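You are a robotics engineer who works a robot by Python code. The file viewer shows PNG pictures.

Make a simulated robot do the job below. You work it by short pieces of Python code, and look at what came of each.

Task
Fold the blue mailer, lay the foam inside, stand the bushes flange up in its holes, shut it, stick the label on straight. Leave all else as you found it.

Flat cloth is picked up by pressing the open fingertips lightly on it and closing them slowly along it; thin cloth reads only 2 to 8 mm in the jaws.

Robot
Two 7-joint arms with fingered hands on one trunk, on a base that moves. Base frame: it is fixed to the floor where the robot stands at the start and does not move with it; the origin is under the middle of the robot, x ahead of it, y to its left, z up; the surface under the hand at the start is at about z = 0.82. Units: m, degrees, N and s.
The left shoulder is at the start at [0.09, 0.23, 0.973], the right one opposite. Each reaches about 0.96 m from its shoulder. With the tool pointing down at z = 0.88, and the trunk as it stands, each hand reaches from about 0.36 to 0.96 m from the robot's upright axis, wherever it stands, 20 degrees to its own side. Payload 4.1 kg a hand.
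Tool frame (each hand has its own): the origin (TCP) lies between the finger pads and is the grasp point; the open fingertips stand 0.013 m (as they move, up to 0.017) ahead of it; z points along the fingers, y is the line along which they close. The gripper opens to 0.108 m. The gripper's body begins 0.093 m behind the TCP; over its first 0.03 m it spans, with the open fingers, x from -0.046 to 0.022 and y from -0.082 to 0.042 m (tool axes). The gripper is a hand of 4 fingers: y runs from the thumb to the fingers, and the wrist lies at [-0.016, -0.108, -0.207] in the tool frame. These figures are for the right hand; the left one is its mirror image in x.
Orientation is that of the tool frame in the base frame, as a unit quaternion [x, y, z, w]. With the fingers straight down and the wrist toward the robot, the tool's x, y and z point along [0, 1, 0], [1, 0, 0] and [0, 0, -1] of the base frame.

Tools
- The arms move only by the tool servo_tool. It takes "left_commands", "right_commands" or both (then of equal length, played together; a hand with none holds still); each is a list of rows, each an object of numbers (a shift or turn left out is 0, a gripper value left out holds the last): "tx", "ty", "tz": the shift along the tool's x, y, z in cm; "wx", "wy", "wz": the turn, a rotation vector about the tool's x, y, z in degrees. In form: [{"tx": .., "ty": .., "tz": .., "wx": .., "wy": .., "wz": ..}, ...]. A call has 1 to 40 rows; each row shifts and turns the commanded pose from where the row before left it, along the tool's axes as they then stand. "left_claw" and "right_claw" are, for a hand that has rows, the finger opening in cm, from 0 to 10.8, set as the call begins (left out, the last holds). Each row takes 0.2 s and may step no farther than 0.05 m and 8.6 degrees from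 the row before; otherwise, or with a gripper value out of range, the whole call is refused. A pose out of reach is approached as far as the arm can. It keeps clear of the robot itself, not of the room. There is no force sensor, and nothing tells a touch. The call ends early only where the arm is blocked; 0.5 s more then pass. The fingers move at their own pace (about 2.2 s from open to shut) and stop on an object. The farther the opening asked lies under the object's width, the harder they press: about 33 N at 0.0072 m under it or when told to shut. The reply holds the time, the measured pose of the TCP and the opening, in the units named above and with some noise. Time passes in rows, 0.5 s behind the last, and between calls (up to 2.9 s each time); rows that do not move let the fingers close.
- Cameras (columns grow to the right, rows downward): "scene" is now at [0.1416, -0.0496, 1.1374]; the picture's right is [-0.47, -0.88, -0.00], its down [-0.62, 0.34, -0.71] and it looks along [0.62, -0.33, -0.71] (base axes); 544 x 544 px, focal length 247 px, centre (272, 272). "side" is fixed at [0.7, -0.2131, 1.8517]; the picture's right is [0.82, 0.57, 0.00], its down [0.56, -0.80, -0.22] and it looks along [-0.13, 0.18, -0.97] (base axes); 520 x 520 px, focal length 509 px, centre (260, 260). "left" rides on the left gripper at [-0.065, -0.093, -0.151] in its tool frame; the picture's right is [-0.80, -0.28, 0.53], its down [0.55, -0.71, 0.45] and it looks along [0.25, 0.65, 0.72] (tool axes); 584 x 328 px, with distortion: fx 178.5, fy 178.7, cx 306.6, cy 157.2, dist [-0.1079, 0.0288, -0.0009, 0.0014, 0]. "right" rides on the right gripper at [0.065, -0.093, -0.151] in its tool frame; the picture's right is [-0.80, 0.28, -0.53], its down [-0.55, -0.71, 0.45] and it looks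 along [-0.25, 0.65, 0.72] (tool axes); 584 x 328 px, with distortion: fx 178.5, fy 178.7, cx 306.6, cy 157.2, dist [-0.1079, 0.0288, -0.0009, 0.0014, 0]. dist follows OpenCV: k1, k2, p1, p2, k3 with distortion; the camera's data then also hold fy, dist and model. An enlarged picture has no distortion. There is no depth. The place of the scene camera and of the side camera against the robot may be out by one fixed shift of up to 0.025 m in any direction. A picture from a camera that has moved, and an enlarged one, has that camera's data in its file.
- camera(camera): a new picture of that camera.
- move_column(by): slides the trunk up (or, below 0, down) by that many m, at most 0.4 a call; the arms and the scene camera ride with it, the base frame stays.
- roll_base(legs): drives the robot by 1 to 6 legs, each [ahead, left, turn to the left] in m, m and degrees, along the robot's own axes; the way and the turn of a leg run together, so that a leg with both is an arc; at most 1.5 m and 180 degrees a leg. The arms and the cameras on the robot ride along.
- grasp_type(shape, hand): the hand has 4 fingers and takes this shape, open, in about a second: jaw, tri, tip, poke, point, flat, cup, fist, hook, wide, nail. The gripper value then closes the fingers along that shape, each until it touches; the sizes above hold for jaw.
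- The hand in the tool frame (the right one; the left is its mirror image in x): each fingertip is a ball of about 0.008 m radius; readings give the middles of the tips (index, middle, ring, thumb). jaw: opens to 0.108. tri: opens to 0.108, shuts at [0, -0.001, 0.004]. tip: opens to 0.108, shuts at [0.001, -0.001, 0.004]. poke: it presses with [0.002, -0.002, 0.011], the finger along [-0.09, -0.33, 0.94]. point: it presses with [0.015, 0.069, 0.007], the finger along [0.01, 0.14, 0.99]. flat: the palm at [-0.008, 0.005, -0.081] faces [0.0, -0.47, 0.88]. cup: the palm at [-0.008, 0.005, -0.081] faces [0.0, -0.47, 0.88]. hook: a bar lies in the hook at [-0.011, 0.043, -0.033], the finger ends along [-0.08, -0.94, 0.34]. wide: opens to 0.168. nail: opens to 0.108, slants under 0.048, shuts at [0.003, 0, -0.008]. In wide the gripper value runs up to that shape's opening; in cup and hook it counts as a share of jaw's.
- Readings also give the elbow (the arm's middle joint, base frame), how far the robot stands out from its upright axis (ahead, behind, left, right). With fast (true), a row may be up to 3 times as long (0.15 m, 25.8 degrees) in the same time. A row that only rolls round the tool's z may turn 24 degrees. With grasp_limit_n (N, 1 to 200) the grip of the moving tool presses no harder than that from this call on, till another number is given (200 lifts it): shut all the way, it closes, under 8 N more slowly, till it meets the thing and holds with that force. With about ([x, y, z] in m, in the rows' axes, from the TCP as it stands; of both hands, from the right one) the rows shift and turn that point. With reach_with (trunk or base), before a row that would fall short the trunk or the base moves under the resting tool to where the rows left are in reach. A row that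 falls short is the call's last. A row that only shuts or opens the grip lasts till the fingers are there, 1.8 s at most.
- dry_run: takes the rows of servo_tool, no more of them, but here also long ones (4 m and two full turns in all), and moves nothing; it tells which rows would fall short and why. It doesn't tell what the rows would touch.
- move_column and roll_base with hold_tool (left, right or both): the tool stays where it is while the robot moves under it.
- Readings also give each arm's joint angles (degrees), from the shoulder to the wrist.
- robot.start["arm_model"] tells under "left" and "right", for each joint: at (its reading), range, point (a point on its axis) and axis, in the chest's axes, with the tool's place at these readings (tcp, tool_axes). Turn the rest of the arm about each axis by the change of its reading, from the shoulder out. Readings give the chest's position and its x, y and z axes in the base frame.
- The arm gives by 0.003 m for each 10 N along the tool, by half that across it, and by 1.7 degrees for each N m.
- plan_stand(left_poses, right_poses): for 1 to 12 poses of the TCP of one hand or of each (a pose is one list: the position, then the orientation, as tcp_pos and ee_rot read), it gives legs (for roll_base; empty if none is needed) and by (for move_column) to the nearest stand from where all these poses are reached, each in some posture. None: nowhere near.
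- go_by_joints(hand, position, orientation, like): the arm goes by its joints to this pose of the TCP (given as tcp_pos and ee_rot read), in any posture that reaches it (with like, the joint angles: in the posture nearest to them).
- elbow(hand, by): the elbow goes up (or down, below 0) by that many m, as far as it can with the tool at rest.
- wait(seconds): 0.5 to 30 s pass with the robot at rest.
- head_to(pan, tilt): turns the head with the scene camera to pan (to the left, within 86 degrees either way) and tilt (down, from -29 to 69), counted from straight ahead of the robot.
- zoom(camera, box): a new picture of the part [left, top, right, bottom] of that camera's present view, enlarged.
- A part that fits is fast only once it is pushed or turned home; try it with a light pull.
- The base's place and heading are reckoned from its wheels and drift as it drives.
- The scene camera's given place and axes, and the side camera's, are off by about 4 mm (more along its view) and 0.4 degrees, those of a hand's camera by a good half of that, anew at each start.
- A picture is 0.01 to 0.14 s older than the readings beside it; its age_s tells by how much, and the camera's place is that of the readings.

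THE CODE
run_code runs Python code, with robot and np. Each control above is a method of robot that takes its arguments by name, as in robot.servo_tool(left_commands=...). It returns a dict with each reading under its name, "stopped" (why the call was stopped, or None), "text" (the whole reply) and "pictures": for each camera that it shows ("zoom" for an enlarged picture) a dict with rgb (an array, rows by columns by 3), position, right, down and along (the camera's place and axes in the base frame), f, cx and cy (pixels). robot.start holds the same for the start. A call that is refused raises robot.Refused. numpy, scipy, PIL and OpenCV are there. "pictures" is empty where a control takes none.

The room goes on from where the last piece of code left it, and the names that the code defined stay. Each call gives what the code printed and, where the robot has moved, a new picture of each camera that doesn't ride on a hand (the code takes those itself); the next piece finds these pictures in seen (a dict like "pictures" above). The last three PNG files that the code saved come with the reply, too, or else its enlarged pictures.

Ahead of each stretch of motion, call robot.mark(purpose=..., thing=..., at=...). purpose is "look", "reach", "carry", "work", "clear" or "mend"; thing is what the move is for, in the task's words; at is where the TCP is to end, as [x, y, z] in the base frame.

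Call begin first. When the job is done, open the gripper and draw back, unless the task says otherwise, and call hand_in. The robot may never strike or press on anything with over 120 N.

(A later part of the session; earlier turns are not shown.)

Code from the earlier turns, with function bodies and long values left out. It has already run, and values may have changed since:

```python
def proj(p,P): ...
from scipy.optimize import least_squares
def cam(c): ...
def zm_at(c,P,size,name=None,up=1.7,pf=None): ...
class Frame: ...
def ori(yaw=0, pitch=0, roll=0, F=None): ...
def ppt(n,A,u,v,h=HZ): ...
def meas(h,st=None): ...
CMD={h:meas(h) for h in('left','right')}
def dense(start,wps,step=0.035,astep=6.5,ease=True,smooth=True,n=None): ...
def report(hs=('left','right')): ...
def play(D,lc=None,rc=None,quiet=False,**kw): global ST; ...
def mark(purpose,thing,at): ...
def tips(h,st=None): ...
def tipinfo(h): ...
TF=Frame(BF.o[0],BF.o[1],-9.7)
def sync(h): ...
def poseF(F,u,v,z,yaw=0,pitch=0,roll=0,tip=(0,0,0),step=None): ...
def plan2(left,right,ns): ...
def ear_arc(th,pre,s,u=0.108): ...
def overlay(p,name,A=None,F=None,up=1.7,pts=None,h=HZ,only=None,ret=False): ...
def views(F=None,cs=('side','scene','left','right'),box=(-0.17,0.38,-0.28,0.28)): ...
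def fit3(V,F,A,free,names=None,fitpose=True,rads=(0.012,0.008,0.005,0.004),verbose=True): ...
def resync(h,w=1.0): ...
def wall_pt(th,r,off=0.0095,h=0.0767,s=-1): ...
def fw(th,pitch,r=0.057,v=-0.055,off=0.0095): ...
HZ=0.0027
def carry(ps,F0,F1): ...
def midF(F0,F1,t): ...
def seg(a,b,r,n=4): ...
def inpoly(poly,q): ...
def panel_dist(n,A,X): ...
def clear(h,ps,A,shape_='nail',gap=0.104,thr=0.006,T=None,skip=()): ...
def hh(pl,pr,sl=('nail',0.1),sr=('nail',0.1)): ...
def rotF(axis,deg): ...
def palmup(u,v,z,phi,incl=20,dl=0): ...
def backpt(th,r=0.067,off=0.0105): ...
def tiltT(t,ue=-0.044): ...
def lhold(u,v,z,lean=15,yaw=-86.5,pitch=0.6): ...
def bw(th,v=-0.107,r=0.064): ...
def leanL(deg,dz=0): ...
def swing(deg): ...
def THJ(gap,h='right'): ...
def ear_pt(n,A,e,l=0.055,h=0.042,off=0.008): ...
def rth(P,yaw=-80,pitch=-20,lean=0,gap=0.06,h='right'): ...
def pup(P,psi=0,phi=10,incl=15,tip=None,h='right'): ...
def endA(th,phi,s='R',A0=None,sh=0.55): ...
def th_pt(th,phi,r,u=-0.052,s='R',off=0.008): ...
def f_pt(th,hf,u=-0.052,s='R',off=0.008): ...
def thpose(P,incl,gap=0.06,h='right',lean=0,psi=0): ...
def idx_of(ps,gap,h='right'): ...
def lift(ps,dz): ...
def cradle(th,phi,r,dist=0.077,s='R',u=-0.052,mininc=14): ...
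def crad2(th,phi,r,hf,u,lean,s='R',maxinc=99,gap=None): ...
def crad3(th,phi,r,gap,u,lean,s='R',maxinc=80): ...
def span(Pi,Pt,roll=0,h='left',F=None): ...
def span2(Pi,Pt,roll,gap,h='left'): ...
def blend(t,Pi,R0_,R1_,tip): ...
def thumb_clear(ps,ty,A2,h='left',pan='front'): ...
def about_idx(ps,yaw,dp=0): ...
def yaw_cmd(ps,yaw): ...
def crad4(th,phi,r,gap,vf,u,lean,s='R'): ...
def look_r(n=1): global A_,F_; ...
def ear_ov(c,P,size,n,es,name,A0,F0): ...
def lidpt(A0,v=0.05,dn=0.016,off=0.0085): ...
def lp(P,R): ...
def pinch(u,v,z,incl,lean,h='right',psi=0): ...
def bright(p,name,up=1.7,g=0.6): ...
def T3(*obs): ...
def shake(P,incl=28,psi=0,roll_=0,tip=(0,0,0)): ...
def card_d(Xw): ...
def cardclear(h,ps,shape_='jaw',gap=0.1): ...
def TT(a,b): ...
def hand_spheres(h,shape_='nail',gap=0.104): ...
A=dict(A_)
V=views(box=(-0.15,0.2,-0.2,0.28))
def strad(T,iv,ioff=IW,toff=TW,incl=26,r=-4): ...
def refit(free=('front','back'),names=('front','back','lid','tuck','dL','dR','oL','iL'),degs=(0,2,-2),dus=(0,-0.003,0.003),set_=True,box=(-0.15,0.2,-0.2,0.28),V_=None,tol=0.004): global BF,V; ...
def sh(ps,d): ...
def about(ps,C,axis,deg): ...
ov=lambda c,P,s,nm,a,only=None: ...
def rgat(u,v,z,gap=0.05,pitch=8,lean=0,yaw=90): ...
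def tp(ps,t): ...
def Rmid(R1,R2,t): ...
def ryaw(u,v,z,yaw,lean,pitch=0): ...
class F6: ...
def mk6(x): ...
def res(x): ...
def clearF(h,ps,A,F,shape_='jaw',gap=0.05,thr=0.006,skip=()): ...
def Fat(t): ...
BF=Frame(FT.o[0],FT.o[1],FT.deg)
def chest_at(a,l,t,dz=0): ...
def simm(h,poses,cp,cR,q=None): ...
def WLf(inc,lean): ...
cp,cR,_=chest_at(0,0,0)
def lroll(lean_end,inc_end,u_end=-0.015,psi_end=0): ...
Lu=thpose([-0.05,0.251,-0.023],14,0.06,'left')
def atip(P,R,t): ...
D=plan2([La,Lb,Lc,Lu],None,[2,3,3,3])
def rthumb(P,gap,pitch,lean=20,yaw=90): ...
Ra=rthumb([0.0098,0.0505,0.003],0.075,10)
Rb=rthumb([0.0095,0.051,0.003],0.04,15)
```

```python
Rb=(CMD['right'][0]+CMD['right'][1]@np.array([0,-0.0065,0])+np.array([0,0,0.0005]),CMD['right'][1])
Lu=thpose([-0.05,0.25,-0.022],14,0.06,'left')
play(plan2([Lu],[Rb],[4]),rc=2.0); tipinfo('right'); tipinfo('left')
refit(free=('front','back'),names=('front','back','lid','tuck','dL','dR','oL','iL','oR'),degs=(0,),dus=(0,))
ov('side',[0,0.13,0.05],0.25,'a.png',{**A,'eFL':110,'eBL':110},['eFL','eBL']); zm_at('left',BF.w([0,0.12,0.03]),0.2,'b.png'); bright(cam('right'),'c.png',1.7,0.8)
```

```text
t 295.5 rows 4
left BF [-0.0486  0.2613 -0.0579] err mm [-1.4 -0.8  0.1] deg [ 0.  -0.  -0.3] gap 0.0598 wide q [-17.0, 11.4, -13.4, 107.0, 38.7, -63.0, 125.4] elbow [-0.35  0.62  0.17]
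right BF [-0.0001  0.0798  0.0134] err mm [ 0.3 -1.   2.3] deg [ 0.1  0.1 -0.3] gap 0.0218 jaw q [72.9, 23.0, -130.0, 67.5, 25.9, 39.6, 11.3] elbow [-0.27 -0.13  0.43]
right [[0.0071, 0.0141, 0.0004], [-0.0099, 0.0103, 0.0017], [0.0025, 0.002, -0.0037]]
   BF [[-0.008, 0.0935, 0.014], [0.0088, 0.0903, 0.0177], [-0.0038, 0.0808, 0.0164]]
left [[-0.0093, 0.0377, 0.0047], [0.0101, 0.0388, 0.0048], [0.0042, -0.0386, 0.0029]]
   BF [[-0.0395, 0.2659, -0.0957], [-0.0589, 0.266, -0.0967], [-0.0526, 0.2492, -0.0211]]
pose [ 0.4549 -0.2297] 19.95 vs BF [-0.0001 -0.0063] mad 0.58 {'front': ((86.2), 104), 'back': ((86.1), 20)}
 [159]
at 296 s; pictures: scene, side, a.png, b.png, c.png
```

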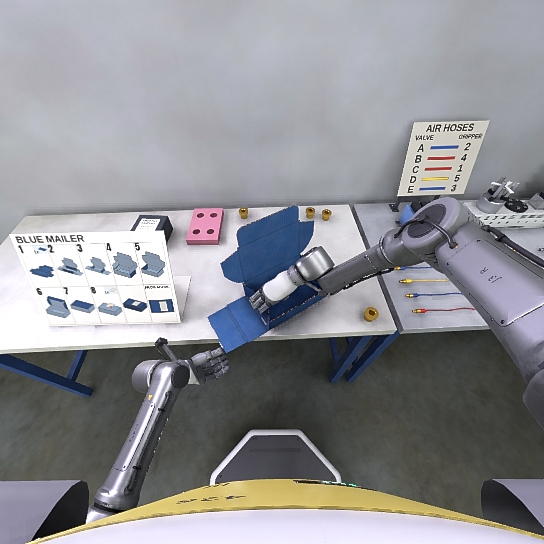

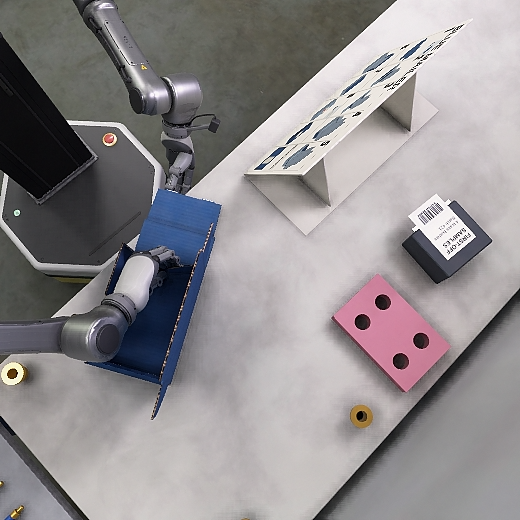

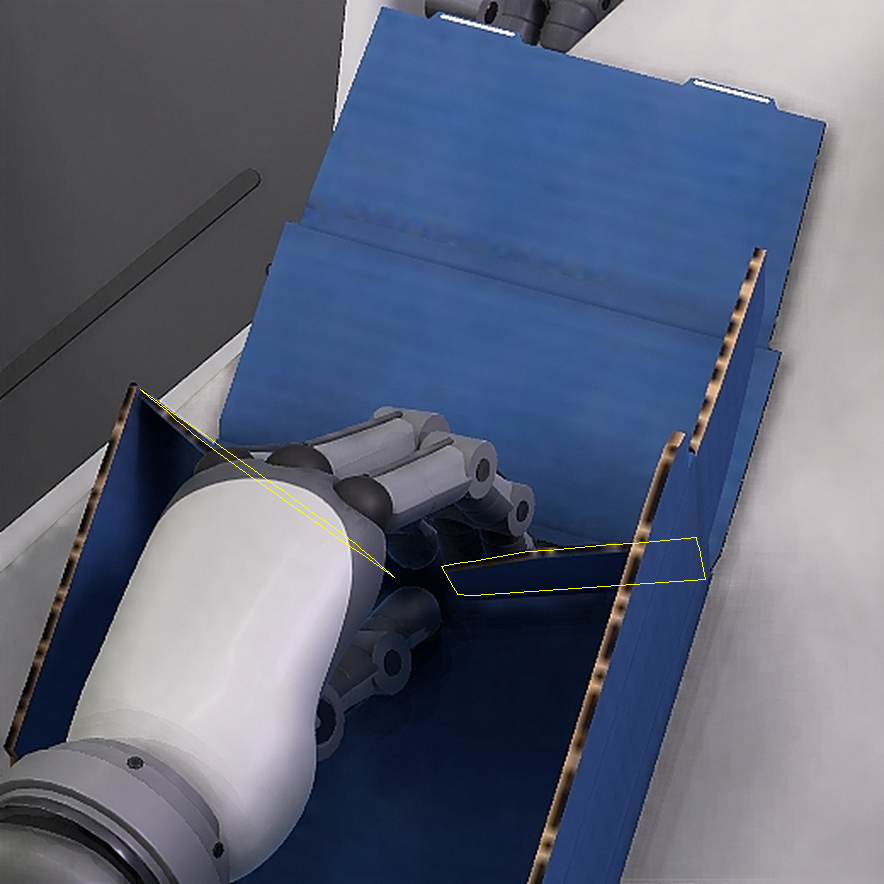

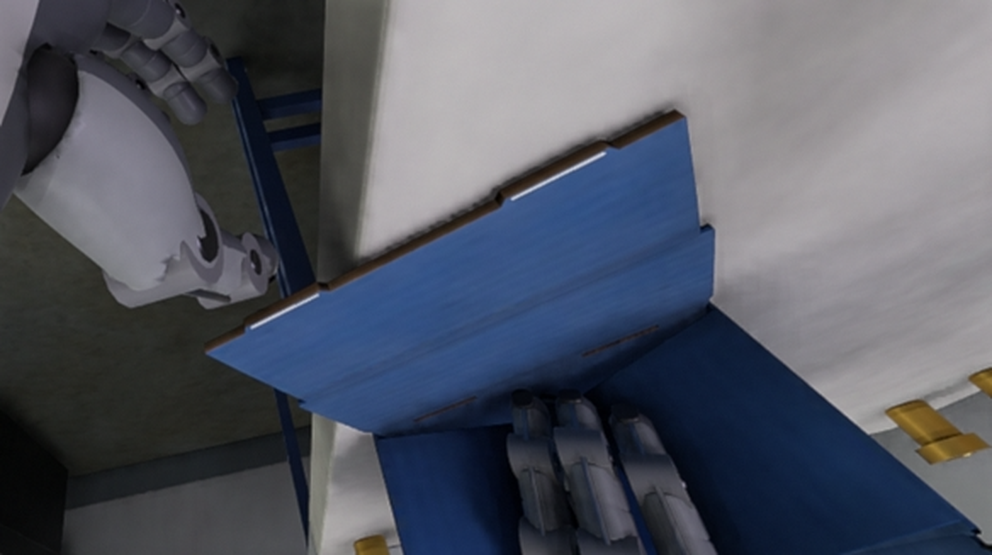

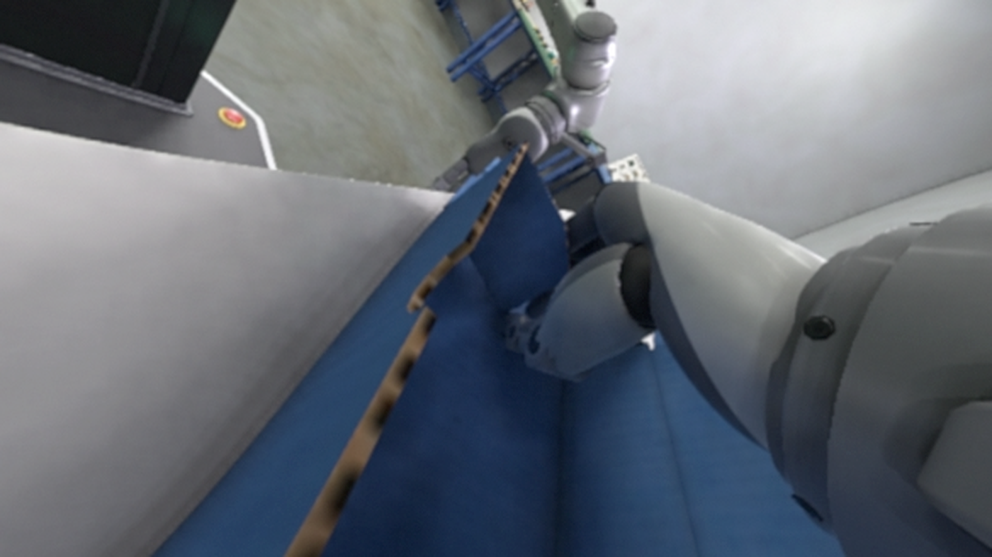

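```python
import io,contextlib,re
def refit(free=('front','back'),names=('front','back','lid','tuck','dL','dR','oL','iL','oR'),starts=((0,0,0),(0,0.005,0),(0,-0.005,0),(0.004,0,0),(-0.004,0,0)),box=(-0.15,0.2,-0.2,0.28),set_=True):
    global V,BF
    V=views(box=box); out=[]
    for du,dv,dd in starts:
        o=BF.w([du,dv,0]); buf=io.StringIO()
        with contextlib.redirect_stdout(buf): F,a=fit3(V,Frame(o[0],o[1],BF.deg+dd),A,list(free),names=list(names),rads=(0.006,0.004,0.003))
        t=buf.getvalue(); cnt=sum(int(x) for x in re.findall(r', (\d+)\)',t)); mad=float(re.search(r'mad ([\d.]+)',t).group(1)); out.append(((cnt+1)/(mad+0.1),F,a,t))
    out.sort(key=lambda x:-x[0]); print(out[0][3].replace('np.float64','').strip(),[(round(o[0]),(BF.l(o[1].o)[:2]*1000).round(1).tolist()) for o in out])
    if set_: BF=out[0][1]; A.update({n:float(out[0][2][n]) for n in free})
    return out[0][1],out[0][2]
refit(); A.update(eFL=112,eBL=112)
ov('side',[0,0.13,0.05],0.3,'a.png',A,['eFL','eBL','oL','iL','front']); report(); tipinfo('left')
```

```text
pose [ 0.4549 -0.2296] 19.91 vs BF [0.     0.0001] mad 0.44 {'front': ((80.6), 84), 'back': ((86.1), 16)} [(187, [0.0, 0.1]), (183, [-0.0, 0.1]), (182, [0.0, 0.1]), (181, [-0.0, 0.1]), (144, [-0.2, 0.2])]
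left BF [-0.0484  0.2675 -0.0579] err mm [-1.4 -0.8  0.1] deg [ 0.  -0.  -0.3] gap 0.0598 wide q [-17.0, 11.4, -13.4, 107.0, 38.7, -63.0, 125.4] elbow [-0.35  0.62  0.17]
right BF [0.0001 0.086  0.0134] err mm [ 0.3 -1.   2.3] deg [ 0.1  0.1 -0.3] gap 0.0218 jaw q [72.9, 23.0, -130.0, 67.5, 25.9, 39.6, 11.3] elbow [-0.27 -0.13  0.43]
left [[-0.0093, 0.0377, 0.0047], [0.0101, 0.0388, 0.0048], [0.0042, -0.0386, 0.0029]]
   BF [[-0.0393, 0.272, -0.0957], [-0.0587, 0.2722, -0.0967], [-0.0524, 0.2553, -0.0211]]
at 296 s; pictures: a.png
```

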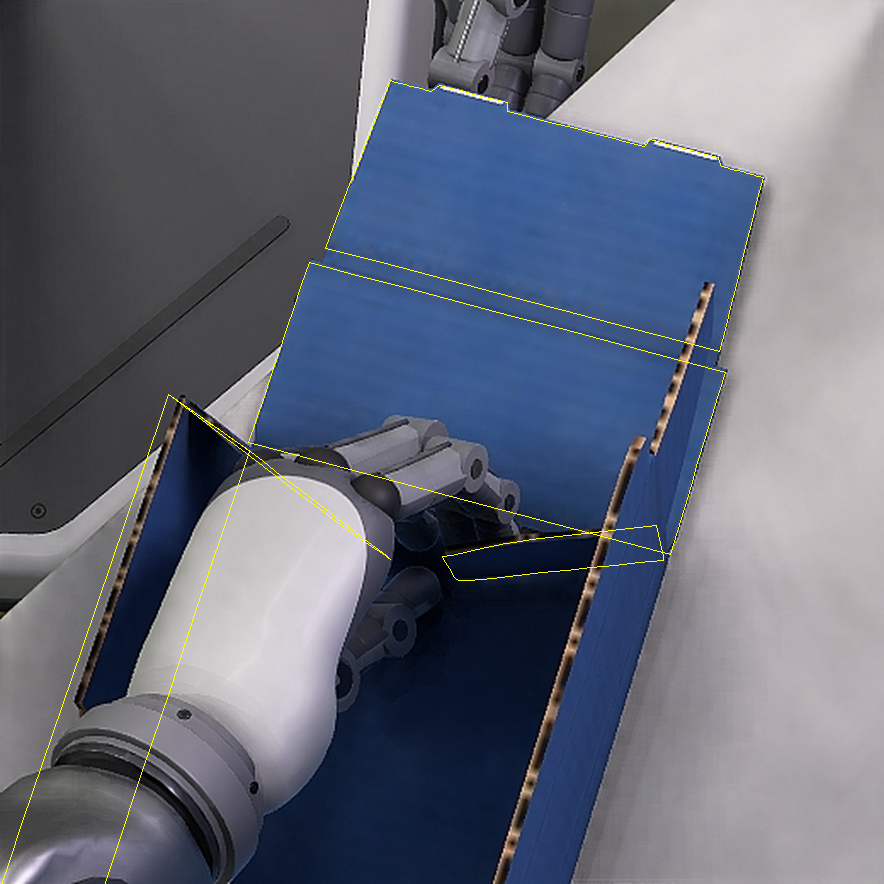

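```python
A['front']=86.2
Rb=lift(CMD['right'],-0.004)
WL=[thpose([-0.05,0.25,-0.012],14,0.06,'left')]+[thpose(th_pt(th,0,0.053,u,'L'),14,0.06,'left') for th,u in((12,-0.05),(25,-0.05),(40,-0.048),(55,-0.046),(70,-0.044),(82,-0.042),(90,-0.041))]
D=plan2(WL,[Rb]*len(WL),[2,2,2,2,2,2,2,2])
S=np.vstack(list(hand_spheres('left','jaw',0.06).values()))
def edgeclr(p):
    X=TF.l(S[:,:3]@p[1].T+p[0]); du=np.maximum(-0.18-X[:,0],0); dz=np.maximum(X[:,2],0); return round(float((np.hypot(du,dz)-S[:,3]).min()*1000))
print([edgeclr(p) for p in D['left']],min(hh(p,Rb,('jaw',0.06),('jaw',0.02)) for p in D['left']),clear('right',meas('right'),{**A,'oL':90},'jaw',0.02,thr=0.004))
mark('work','mailer left end wall',WL[-1][0])
play(D); tipinfo('left')
ov('side',[0,0.13,0.07],0.3,'a.png',{**A,'oL':90},['oL','iL','front']); ov('scene',[0,0.13,0.07],0.3,'b.png',{**A,'oL':90},['oL','iL','front']); bright(cam('right'),'c.png',1.7,0.8)
```

```text
[15, 14, 13, 13, 12, 10, 6, 1, 9, 20, 30, 38, 43, 47, 49, 50] 21 [('index', 'table', 3), ('index', 'floor', 0), ('index', 'eFL', -4), ('index', 'oL', 1), ('middle', 'eBL', 2), ('middle', 'oL', 1), ('middle', 'sL', 3), ('ring', 'eBL', -4), ('ring', 'oL', 2), ('ring', 'sL', 2), ('ring', 'iL', 2), ('thumb', 'table', 0), ('thumb', 'floor', -3)]
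t 299.6 rows 16
left BF [-0.0418  0.1447  0.0977] err mm [-3.6  0.9  2.3] deg [ 0.2 -0.  -0.1] gap 0.0604 wide q [-3.5, 10.4, -24.7, 122.2, 27.3, -79.7, 153.1] elbow [-0.27  0.57  0.16]
right BF [0.0015 0.0852 0.0211] err mm [ 1.7 -1.8 14. ] deg [ 0.5 -0.6 -0.9] gap 0.023 jaw q [73.4, 23.5, -129.6, 68.0, 25.7, 39.1, 11.0] elbow [-0.27 -0.13  0.44]
left [[-0.0093, 0.0377, 0.0047], [0.0101, 0.0388, 0.0048], [0.0042, -0.0386, 0.0029]]
   BF [[-0.0326, 0.1491, 0.0599], [-0.052, 0.1493, 0.0589], [-0.0459, 0.1327, 0.1345]]
at 300 s; pictures: scene, side, a.png, b.png, c.png
```

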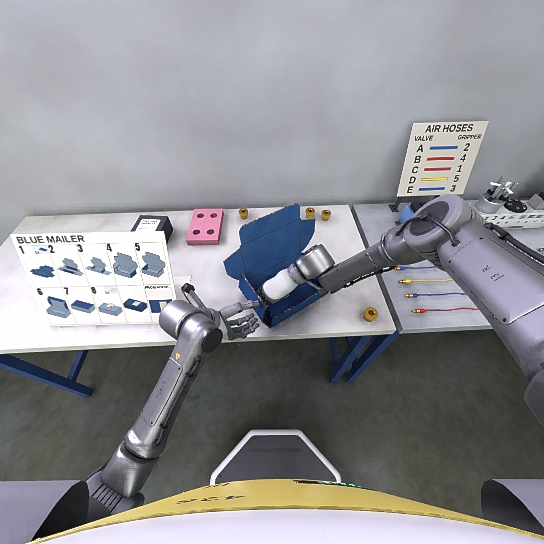

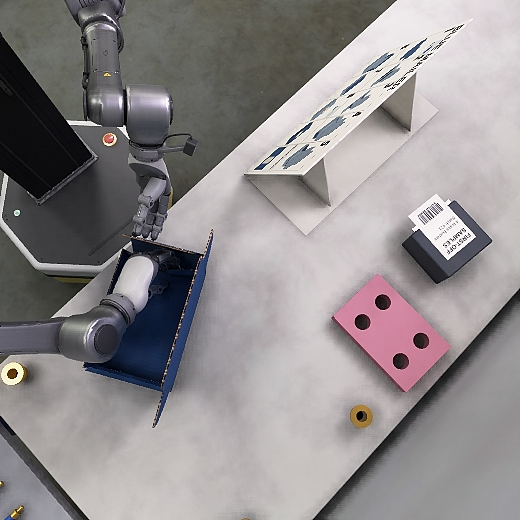

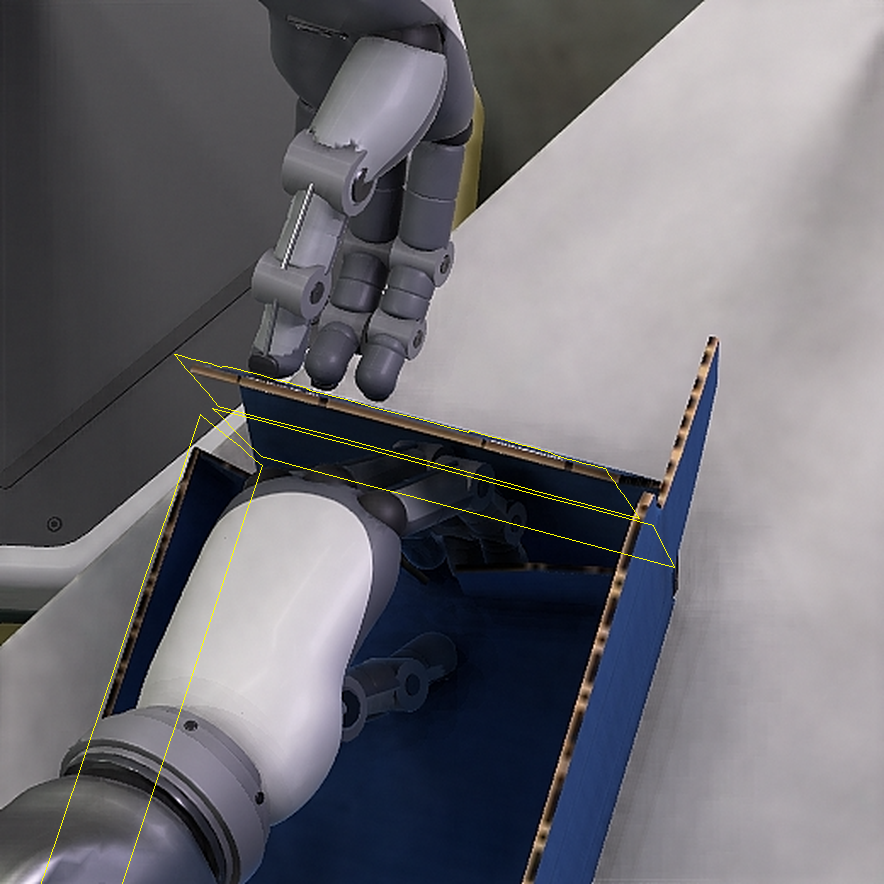

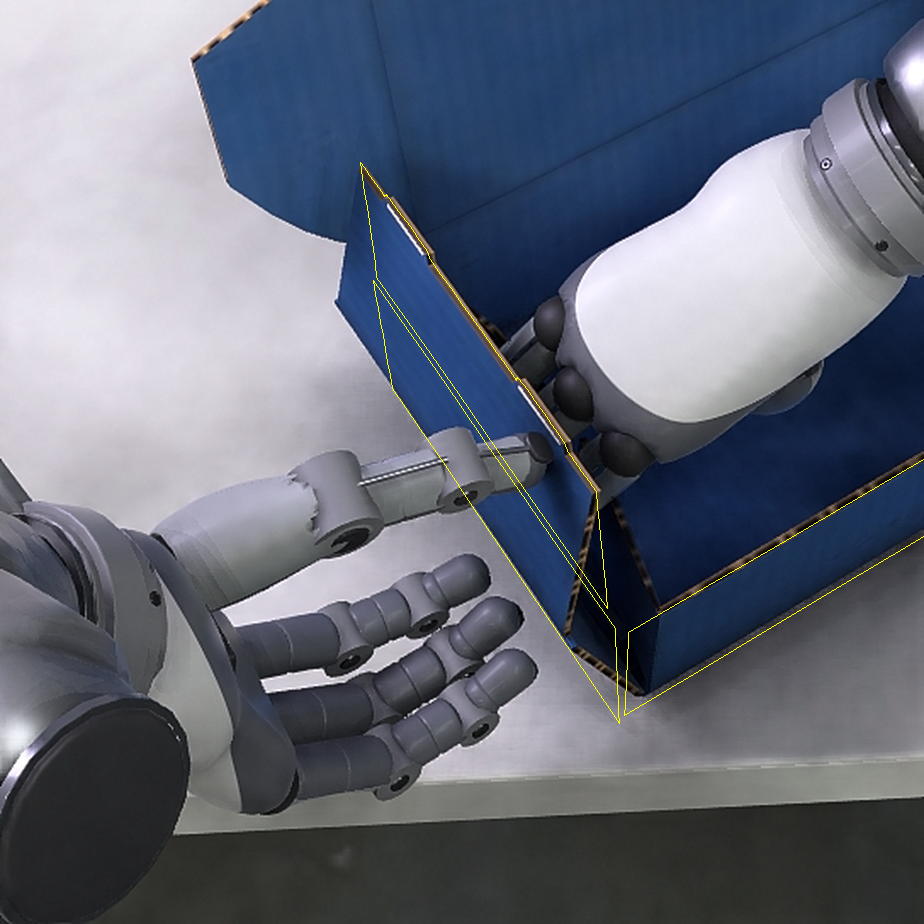

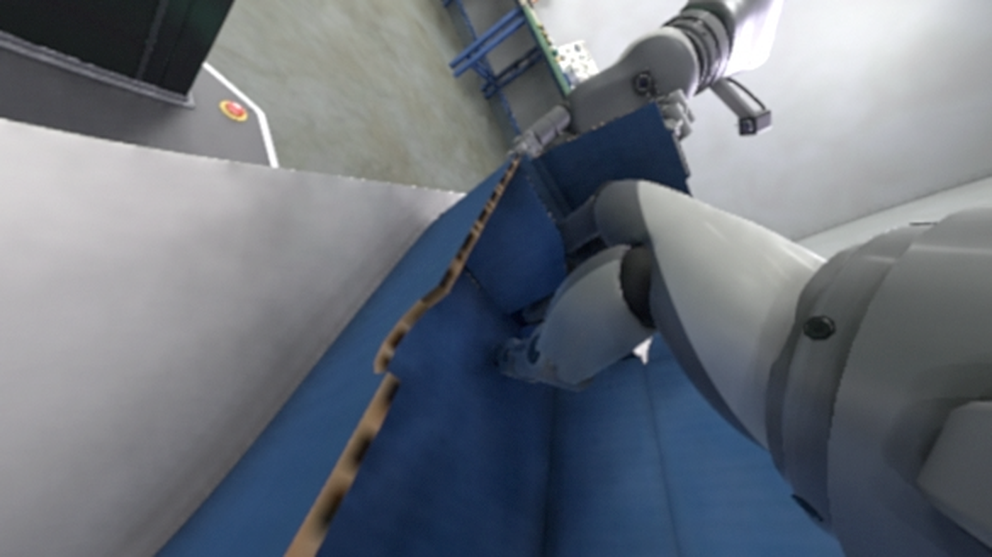

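```python
pa=zm_at('side',BF.w([0,0.13,0.07]),0.3); pb=zm_at('scene',BF.w([0,0.13,0.07]),0.3)
picks=[(pa,'front',(-0.1455,0.118,HZ),(195,449)),(pa,'iL',(-0.0708,0.2637,HZ),(191,370)),(pa,'iL',(0.0708,0.2637,HZ),(621,480)),(pa,'dL',(0.2675,0.1695,HZ),(714,338)),(pa,'oL',(-0.078,0.19,HZ),(240,384)),
(pb,'front',(-0.1455,0.118,HZ),(659,608)),(pb,'iL',(-0.0708,0.2637,HZ),(598,490)),(pb,'iL',(0.0708,0.2637,HZ),(363,165)),(pb,'oL',(0.078,0.19,0),(335,302)),(pb,'oL',(-0.078,0.19,HZ),(574,650)),(pb,'oL',(-0.078,0.121,HZ),(641,692)),(pb,'dL',(0.2675,0.1695,HZ),(193,60))]
def mkp(x): 
    o=BF.w([x[0],x[1],0]); return Frame(o[0],o[1],BF.deg+x[2]),{**A,'oL':x[3],'sL':x[4]/2,'iL':x[4]/2}
def res(x):
    F,a=mkp(x); r=[]
    for p,n,X,uv in picks:
        W=F.w(ppt(n,a,*X)); dep=(W-p['position'])@p['along']; r+=list((proj(p,W)[0]-np.array(uv)/1.7)*dep/p['f']*1000)
    return r
s_=least_squares(res,[0,-0.008,0,72,30],x_scale=[.01,.01,2,5,5]); print(s_.x.round(4),np.round(s_.fun,1))
BF,A=mkp(s_.x)
refit(free=('back','oL','iL'),starts=((0,0,0),))
ov('side',[0,0.13,0.07],0.3,'a.png',A,['oL','iL','front','eBL','eFL']); ov('scene',[0,0.13,0.07],0.3,'b.png',A,['oL','iL','front','eBL','eFL']); report(); tipinfo('left'); tipinfo('right')
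```

```text
[ 0.0043 -0.0119  0.0877 69.3379 33.4534] [ 2.   0.5 -0.5 -0.3 -0.8  0.7 -3.3 -0.  -0.5 -1.1 -1.4 -1.5 -0.7 -0.4 -0.4 -0.5 -1.5 -0.4  0.2 -1.6  0.7  1.2  0.9  0.7]
pose [ 0.4632 -0.2392] 20.3 vs BF [0.0002 0.0001] mad 0.29 {'back': ((86.0), 1), 'oL': ((69.2), 57), 'iL': ((17.5), 53)} [(287, [0.2, 0.1])]
left BF [-0.0453  0.1569  0.0977] err mm [-3.6  1.   2.3] deg [ 0.2 -0.  -0.1] gap 0.0604 wide q [-3.5, 10.4, -24.7, 122.2, 27.3, -79.7, 153.1] elbow [-0.27  0.58  0.16]
right BF [-0.0024  0.0971  0.0211] err mm [ 1.7 -1.8 14. ] deg [ 0.5 -0.6 -0.9] gap 0.023 jaw q [73.4, 23.5, -129.6, 68.0, 25.7, 39.1, 11.0] elbow [-0.27 -0.12  0.44]
left [[-0.0093, 0.0377, 0.0047], [0.0101, 0.0388, 0.0048], [0.0042, -0.0386, 0.0029]]
   BF [[-0.036, 0.1612, 0.0599], [-0.0554, 0.1615, 0.0589], [-0.0495, 0.1449, 0.1345]]
right [[0.0089, 0.0167, 0.0046], [-0.0099, 0.0158, 0.0035], [-0.0007, -0.0197, 0.0031]]
   BF [[-0.0107, 0.1143, 0.0176], [0.0066, 0.1133, 0.0251], [0.0013, 0.0788, 0.014]]
at 300 s; pictures: a.png, b.png
```

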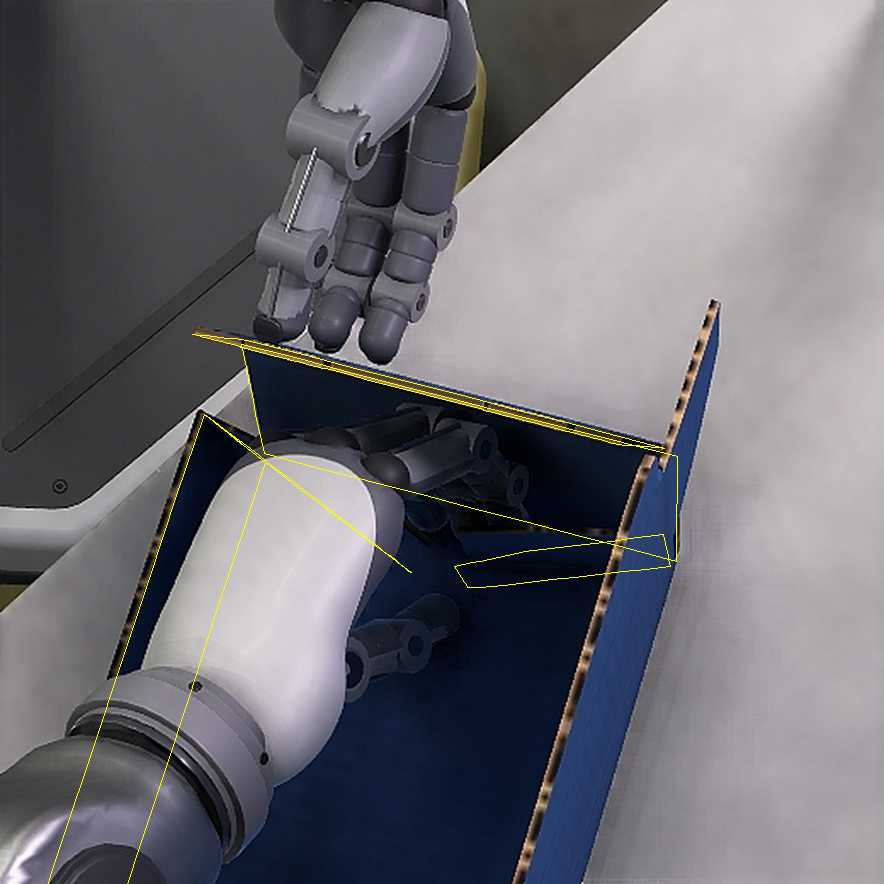

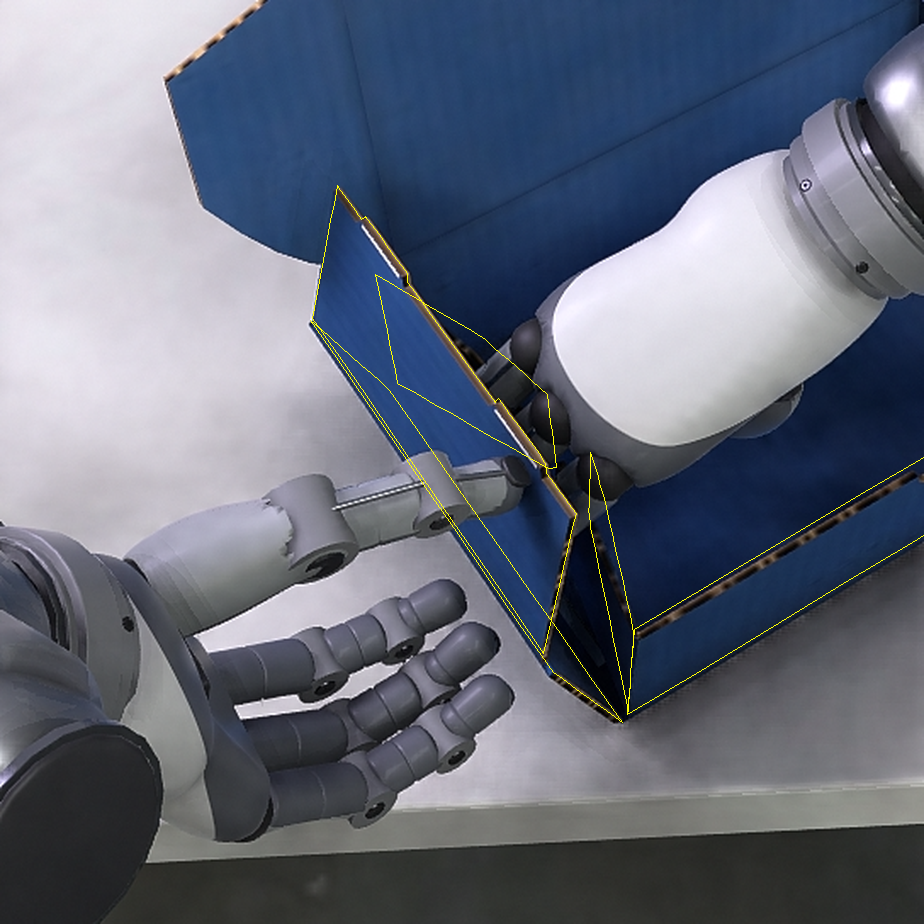

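```python
A.update(eFL=100,eBL=100)
tt=np.array([-0.0007,-0.0197,0.0031]); Tr=tp(meas('right'),tt); print(Tr,tp(CMD['right'],tt))
print('now',clear('right',meas('right'),A,'jaw',0.02,thr=0.006))
for pitch,lean,yaw in((30,20,90),(35,20,90),(35,12,90),(40,12,90),(35,20,80),(40,16,80),(40,10,80),(45,10,80)):
    ps=atip(Tr,rotF([0,-1,0],lean)@ori(yaw,pitch,0,BF),tt)
    print(pitch,lean,yaw,simm('right',dense(CMD['right'],[ps]),cp,cR)[:4],clear('right',ps,{**A,'oL':90,'sL':8,'iL':8},'jaw',0.02,thr=0.012,skip=('eFL','eBL','floor')),tp(ps,[0.009,0.018,0.004]).round(3))
```

```text
[0.0013 0.0788 0.014 ] [-0.0007  0.0806 -0.0003]
now [('index', 'eFL', -6), ('index', 'oL', 3), ('middle', 'eFL', -1), ('middle', 'eBL', -1), ('middle', 'oL', 5), ('ring', 'eBL', -6), ('thumb', 'floor', 5)]
30 20 90 (15, 3, np.float64(0.0), np.float64(0.42)) [('index', 'oL', 1), ('index', 'sL', 6), ('index', 'iL', 6), ('middle', 'oL', 1), ('middle', 'sL', 6), ('middle', 'iL', 4), ('ring', 'oL', 3), ('ring', 'sL', 9), ('ring', 'iL', 4), ('thumb', 'table', 8), ('cam', 'front', -1)] [-0.014  0.112  0.028]
35 20 90 (13, 3, np.float64(0.0), np.float64(0.42)) [('index', 'oL', 3), ('index', 'sL', 12), ('index', 'iL', 11), ('middle', 'oL', 3), ('middle', 'iL', 10), ('ring', 'oL', 5), ('ring', 'iL', 9), ('thumb', 'table', 8), ('wrist', 'oR', 10), ('wrist', 'sR', 6), ('wrist', 'iR', 9), ('cam', 'front', -11)] [-0.015  0.11   0.03 ]
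35 12 90 (5, 3, np.float64(0.0), np.float64(0.42)) [('index', 'oL', 3), ('index', 'iL', 10), ('middle', 'oL', 3), ('middle', 'iL', 9), ('ring', 'oL', 5), ('ring', 'iL', 9), ('thumb', 'table', 7), ('wrist', 'sR', 9), ('wrist', 'iR', 12), ('cam', 'front', -7)] [-0.013  0.11   0.032]
40 12 90 (2, 3, np.float64(4.7), np.float64(0.42)) [('index', 'oL', 5), ('middle', 'oL', 5), ('ring', 'oL', 7), ('thumb', 'table', 8), ('wrist', 'eFR', 5), ('wrist', 'eBR', 9), ('wrist', 'oR', -5), ('wrist', 'sR', -7), ('wrist', 'iR', -4), ('cam', 'front', -20), ('cam', 'sR', 10), ('cam', 'iR', 7)] [-0.013  0.108  0.035]
35 20 80 (18, 3, np.float64(0.0), np.float64(0.42)) [('index', 'oL', 2), ('index', 'sL', 10), ('index', 'iL', 10), ('middle', 'oL', 5), ('middle', 'iL', 11), ('ring', 'oL', 10), ('thumb', 'table', 8), ('wrist', 'front', 4), ('wrist', 'eFR', 1), ('wrist', 'oR', -1), ('wrist', 'sR', -5), ('wrist', 'iR', -2), ('cam', 'front', 4)] [-0.01   0.111  0.032]
40 16 80 (16, 3, np.float64(0.0), np.float64(0.42)) [('index', 'oL', 4), ('middle', 'oL', 7), ('thumb', 'table', 8), ('wrist', 'front', -1), ('wrist', 'eFR', -12), ('wrist', 'oR', -15), ('wrist', 'sR', -18), ('wrist', 'iR', -15), ('cam', 'front', -6)] [-0.009  0.109  0.035]
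40 10 80 (13, 3, np.float64(0.0), np.float64(0.42)) [('index', 'oL', 4), ('middle', 'oL', 7), ('thumb', 'table', 7), ('wrist', 'front', 9), ('wrist', 'eFR', -8), ('wrist', 'oR', -11), ('wrist', 'sR', -13), ('wrist', 'iR', -10), ('cam', 'front', 1)] [-0.007  0.109  0.036]
45 10 80 (2, 3, np.float64(2.9), np.float64(0.42)) [('index', 'oL', 6), ('middle', 'oL', 9), ('thumb', 'table', 8), ('wrist', 'front', 2), ('wrist', 'eFR', -24), ('wrist', 'eBR', 6), ('wrist', 'oR', -27), ('wrist', 'sR', -29), ('wrist', 'iR', -23), ('cam', 'front', -10)] [-0.008  0.107  0.039]
at 300 s; pictures: none, as the robot has not moved
```

```python
def lfing(u,v,z,incl,gap,lean=0,psi=0): return pup([u,v,z],psi,lean,incl,(0.0,gap/2+0.008,0.004),'left')
P1=lfing(-0.041,0.153,0.060,12,0.072); P2=lfing(-0.040,0.153,0.060,9,0.086)
for p,g in((P1,0.072),(P2,0.086)): print(tp(p,THJ(g,'left')).round(4),hh(p,meas('right'),('jaw',g),('jaw',0.02)))
print(simm('left',[P1,P2],cp,cR))
Rb=lift(CMD['right'],0.003)
mark('reach','mailer left end wall',P2[0])
play(plan2([P1,P2],[Rb,Rb],[2,3]),lc=8.6); tipinfo('left')
A.update(sL=9,iL=9); refit(free=('back','oL','iL'),starts=((0,0,0),))
ov('side',[0,0.13,0.07],0.3,'a.png',A,['oL','iL','front']); ov('scene',[0,0.13,0.07],0.3,'b.png',A,['oL','iL','front']); bright(cam('left'),'c.png',1.7,0.8)
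```

```text
[-0.0448  0.1357  0.1461] 14
[-0.0451  0.1381  0.1607] 14
(19, 7, np.float64(0.0), np.float64(0.16), array([ -4.,  10., -24., 123.,  29., -76., 152.]))
t 301.1 rows 5
left BF [-0.0431  0.1496  0.1113] err mm [-3.1  0.6  0.3] deg [-0.4  0.1 -0.4] gap 0.089 wide q [-4.3, 9.8, -23.4, 122.9, 29.6, -76.6, 151.7] elbow [-0.28  0.58  0.16]
right BF [-0.0022  0.097   0.0207] err mm [ 1.9 -1.9 10.6] deg [ 0.3 -0.5 -0.6] gap 0.023 jaw q [73.4, 23.5, -129.6, 68.1, 25.6, 39.2, 11.1] elbow [-0.27 -0.12  0.44]
left [[-0.0079, 0.0527, 0.0038], [0.0111, 0.0544, 0.0047], [0.0062, -0.0509, 0.0024]]
   BF [[-0.0355, 0.1544, 0.0586], [-0.0545, 0.1538, 0.0569], [-0.049, 0.1389, 0.1612]]
pose [ 0.4638 -0.2394] 20.46 vs BF [ 0.0005 -0.0004] mad 0.47 {'back': ((86.0), 12), 'oL': ((66.7), 71), 'iL': ((13.2), 6)} [(158, [0.5, -0.4])]
at 301 s; pictures: scene, side, a.png, b.png, c.png
```

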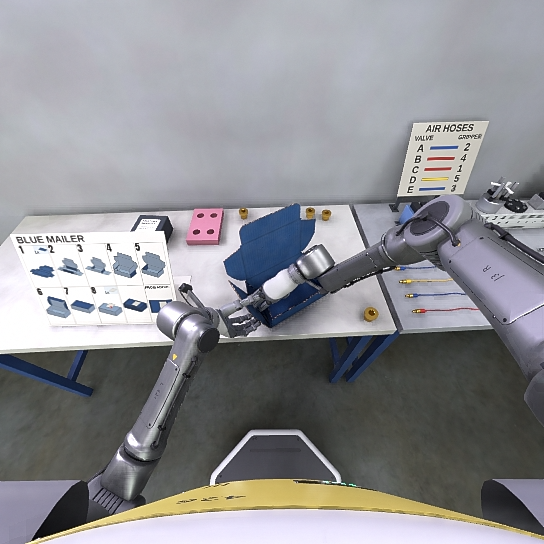

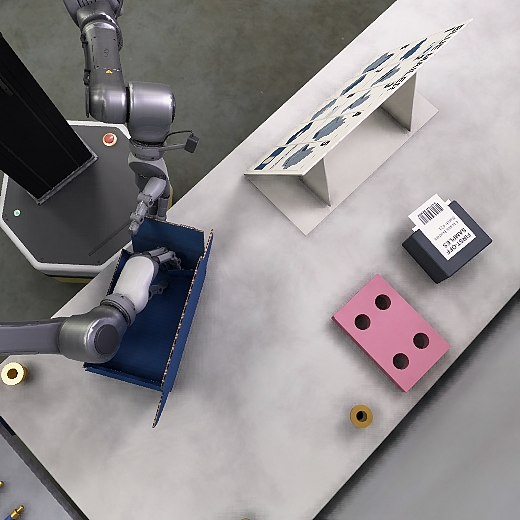

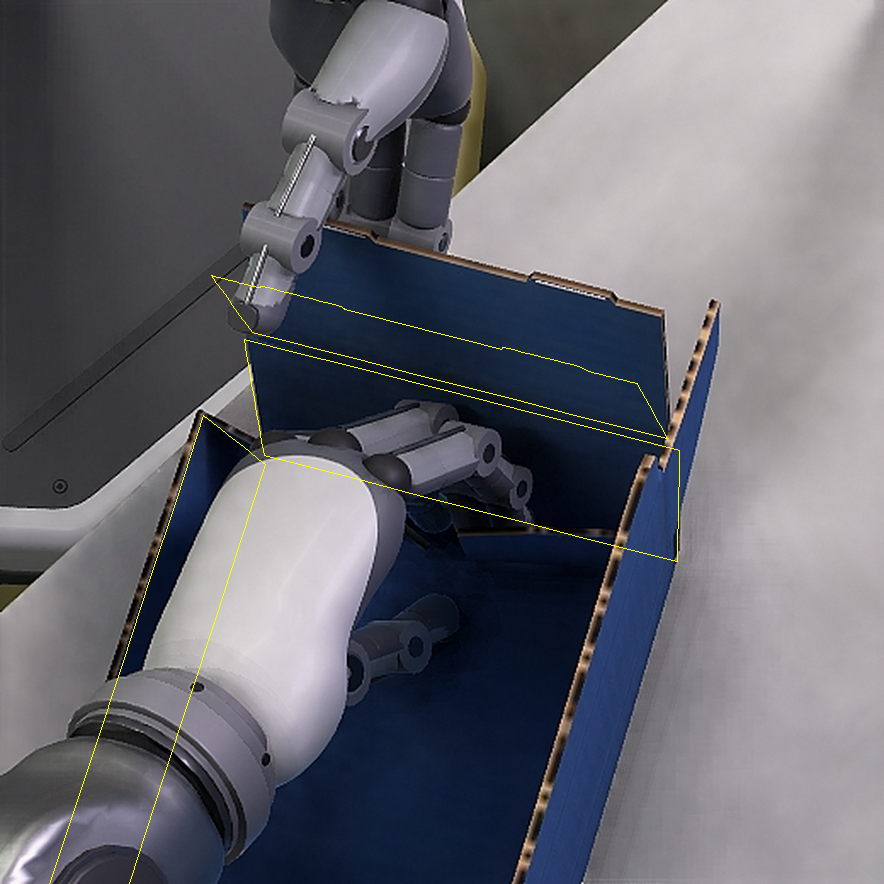

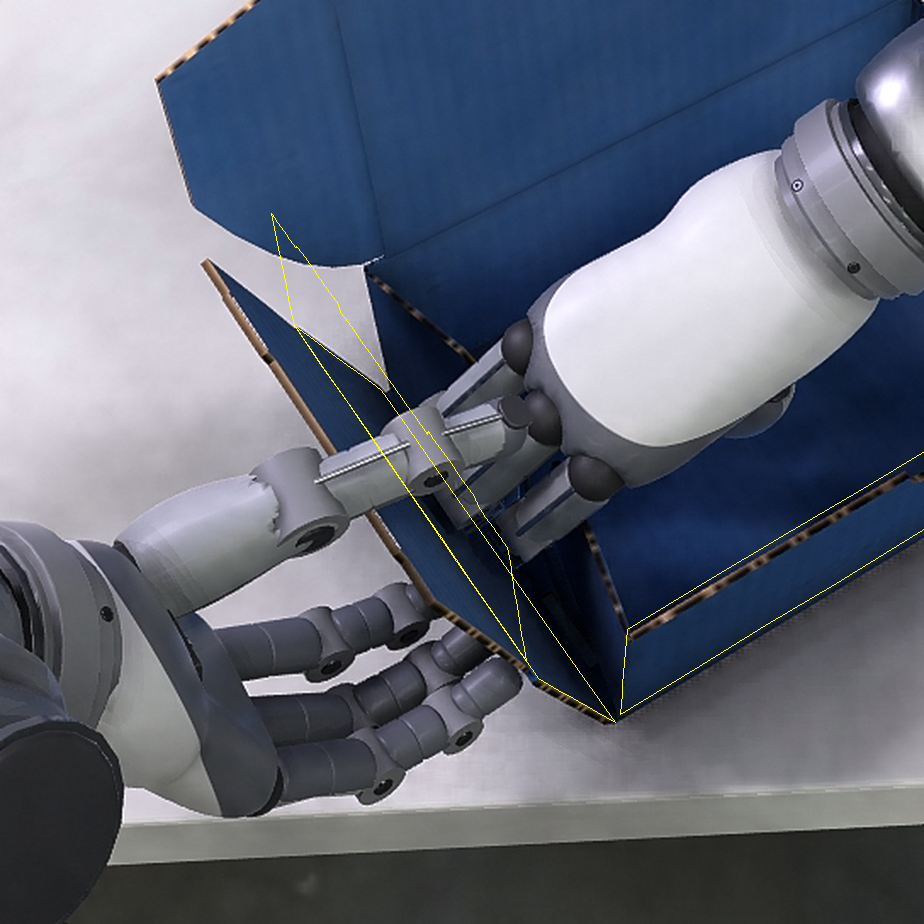

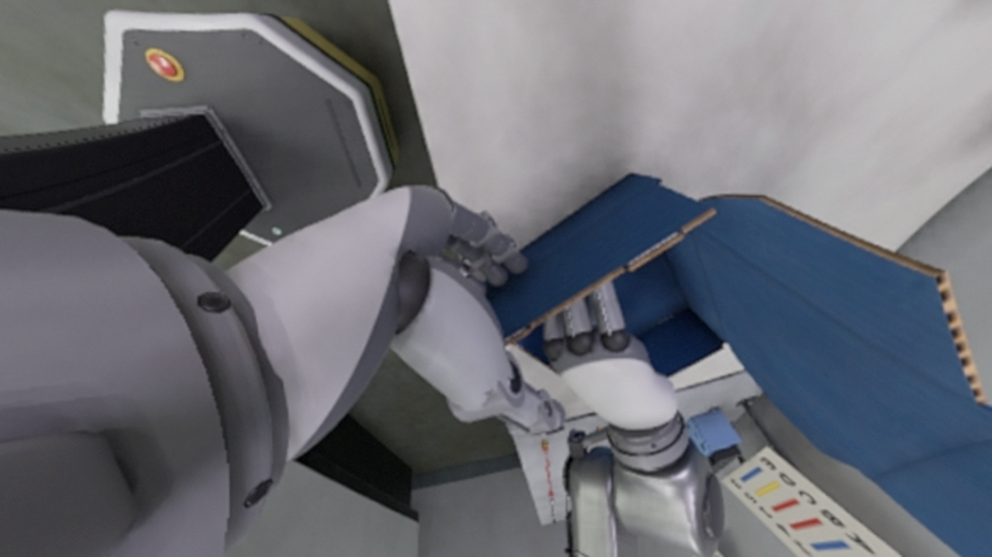

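```python
A.update(sL=2,iL=2); refit(free=('back','oL','iL'),starts=((0,0,0),))
E=ppt('iL',A,-0.046,0.2667); print('edge',E)
ov('side',[0,0.13,0.07],0.3,'a.png',A,['oL','iL','front']); ov('scene',[0,0.13,0.07],0.3,'b.png',A,['oL','iL','front']); overlay(cam('left'),'c.png',A,BF,only=['oL','iL'],pts=tips('left'))
```

```text
pose [ 0.4638 -0.2394] 20.47 vs BF [-0. -0.] mad 0.46 {'back': ((85.9), 12), 'oL': ((66.6), 71), 'iL': ((-0.9), 31)} [(205, [-0.0, -0.0])]
edge [-0.046   0.1786  0.1365]
at 301 s; pictures: a.png, b.png, c.png
```

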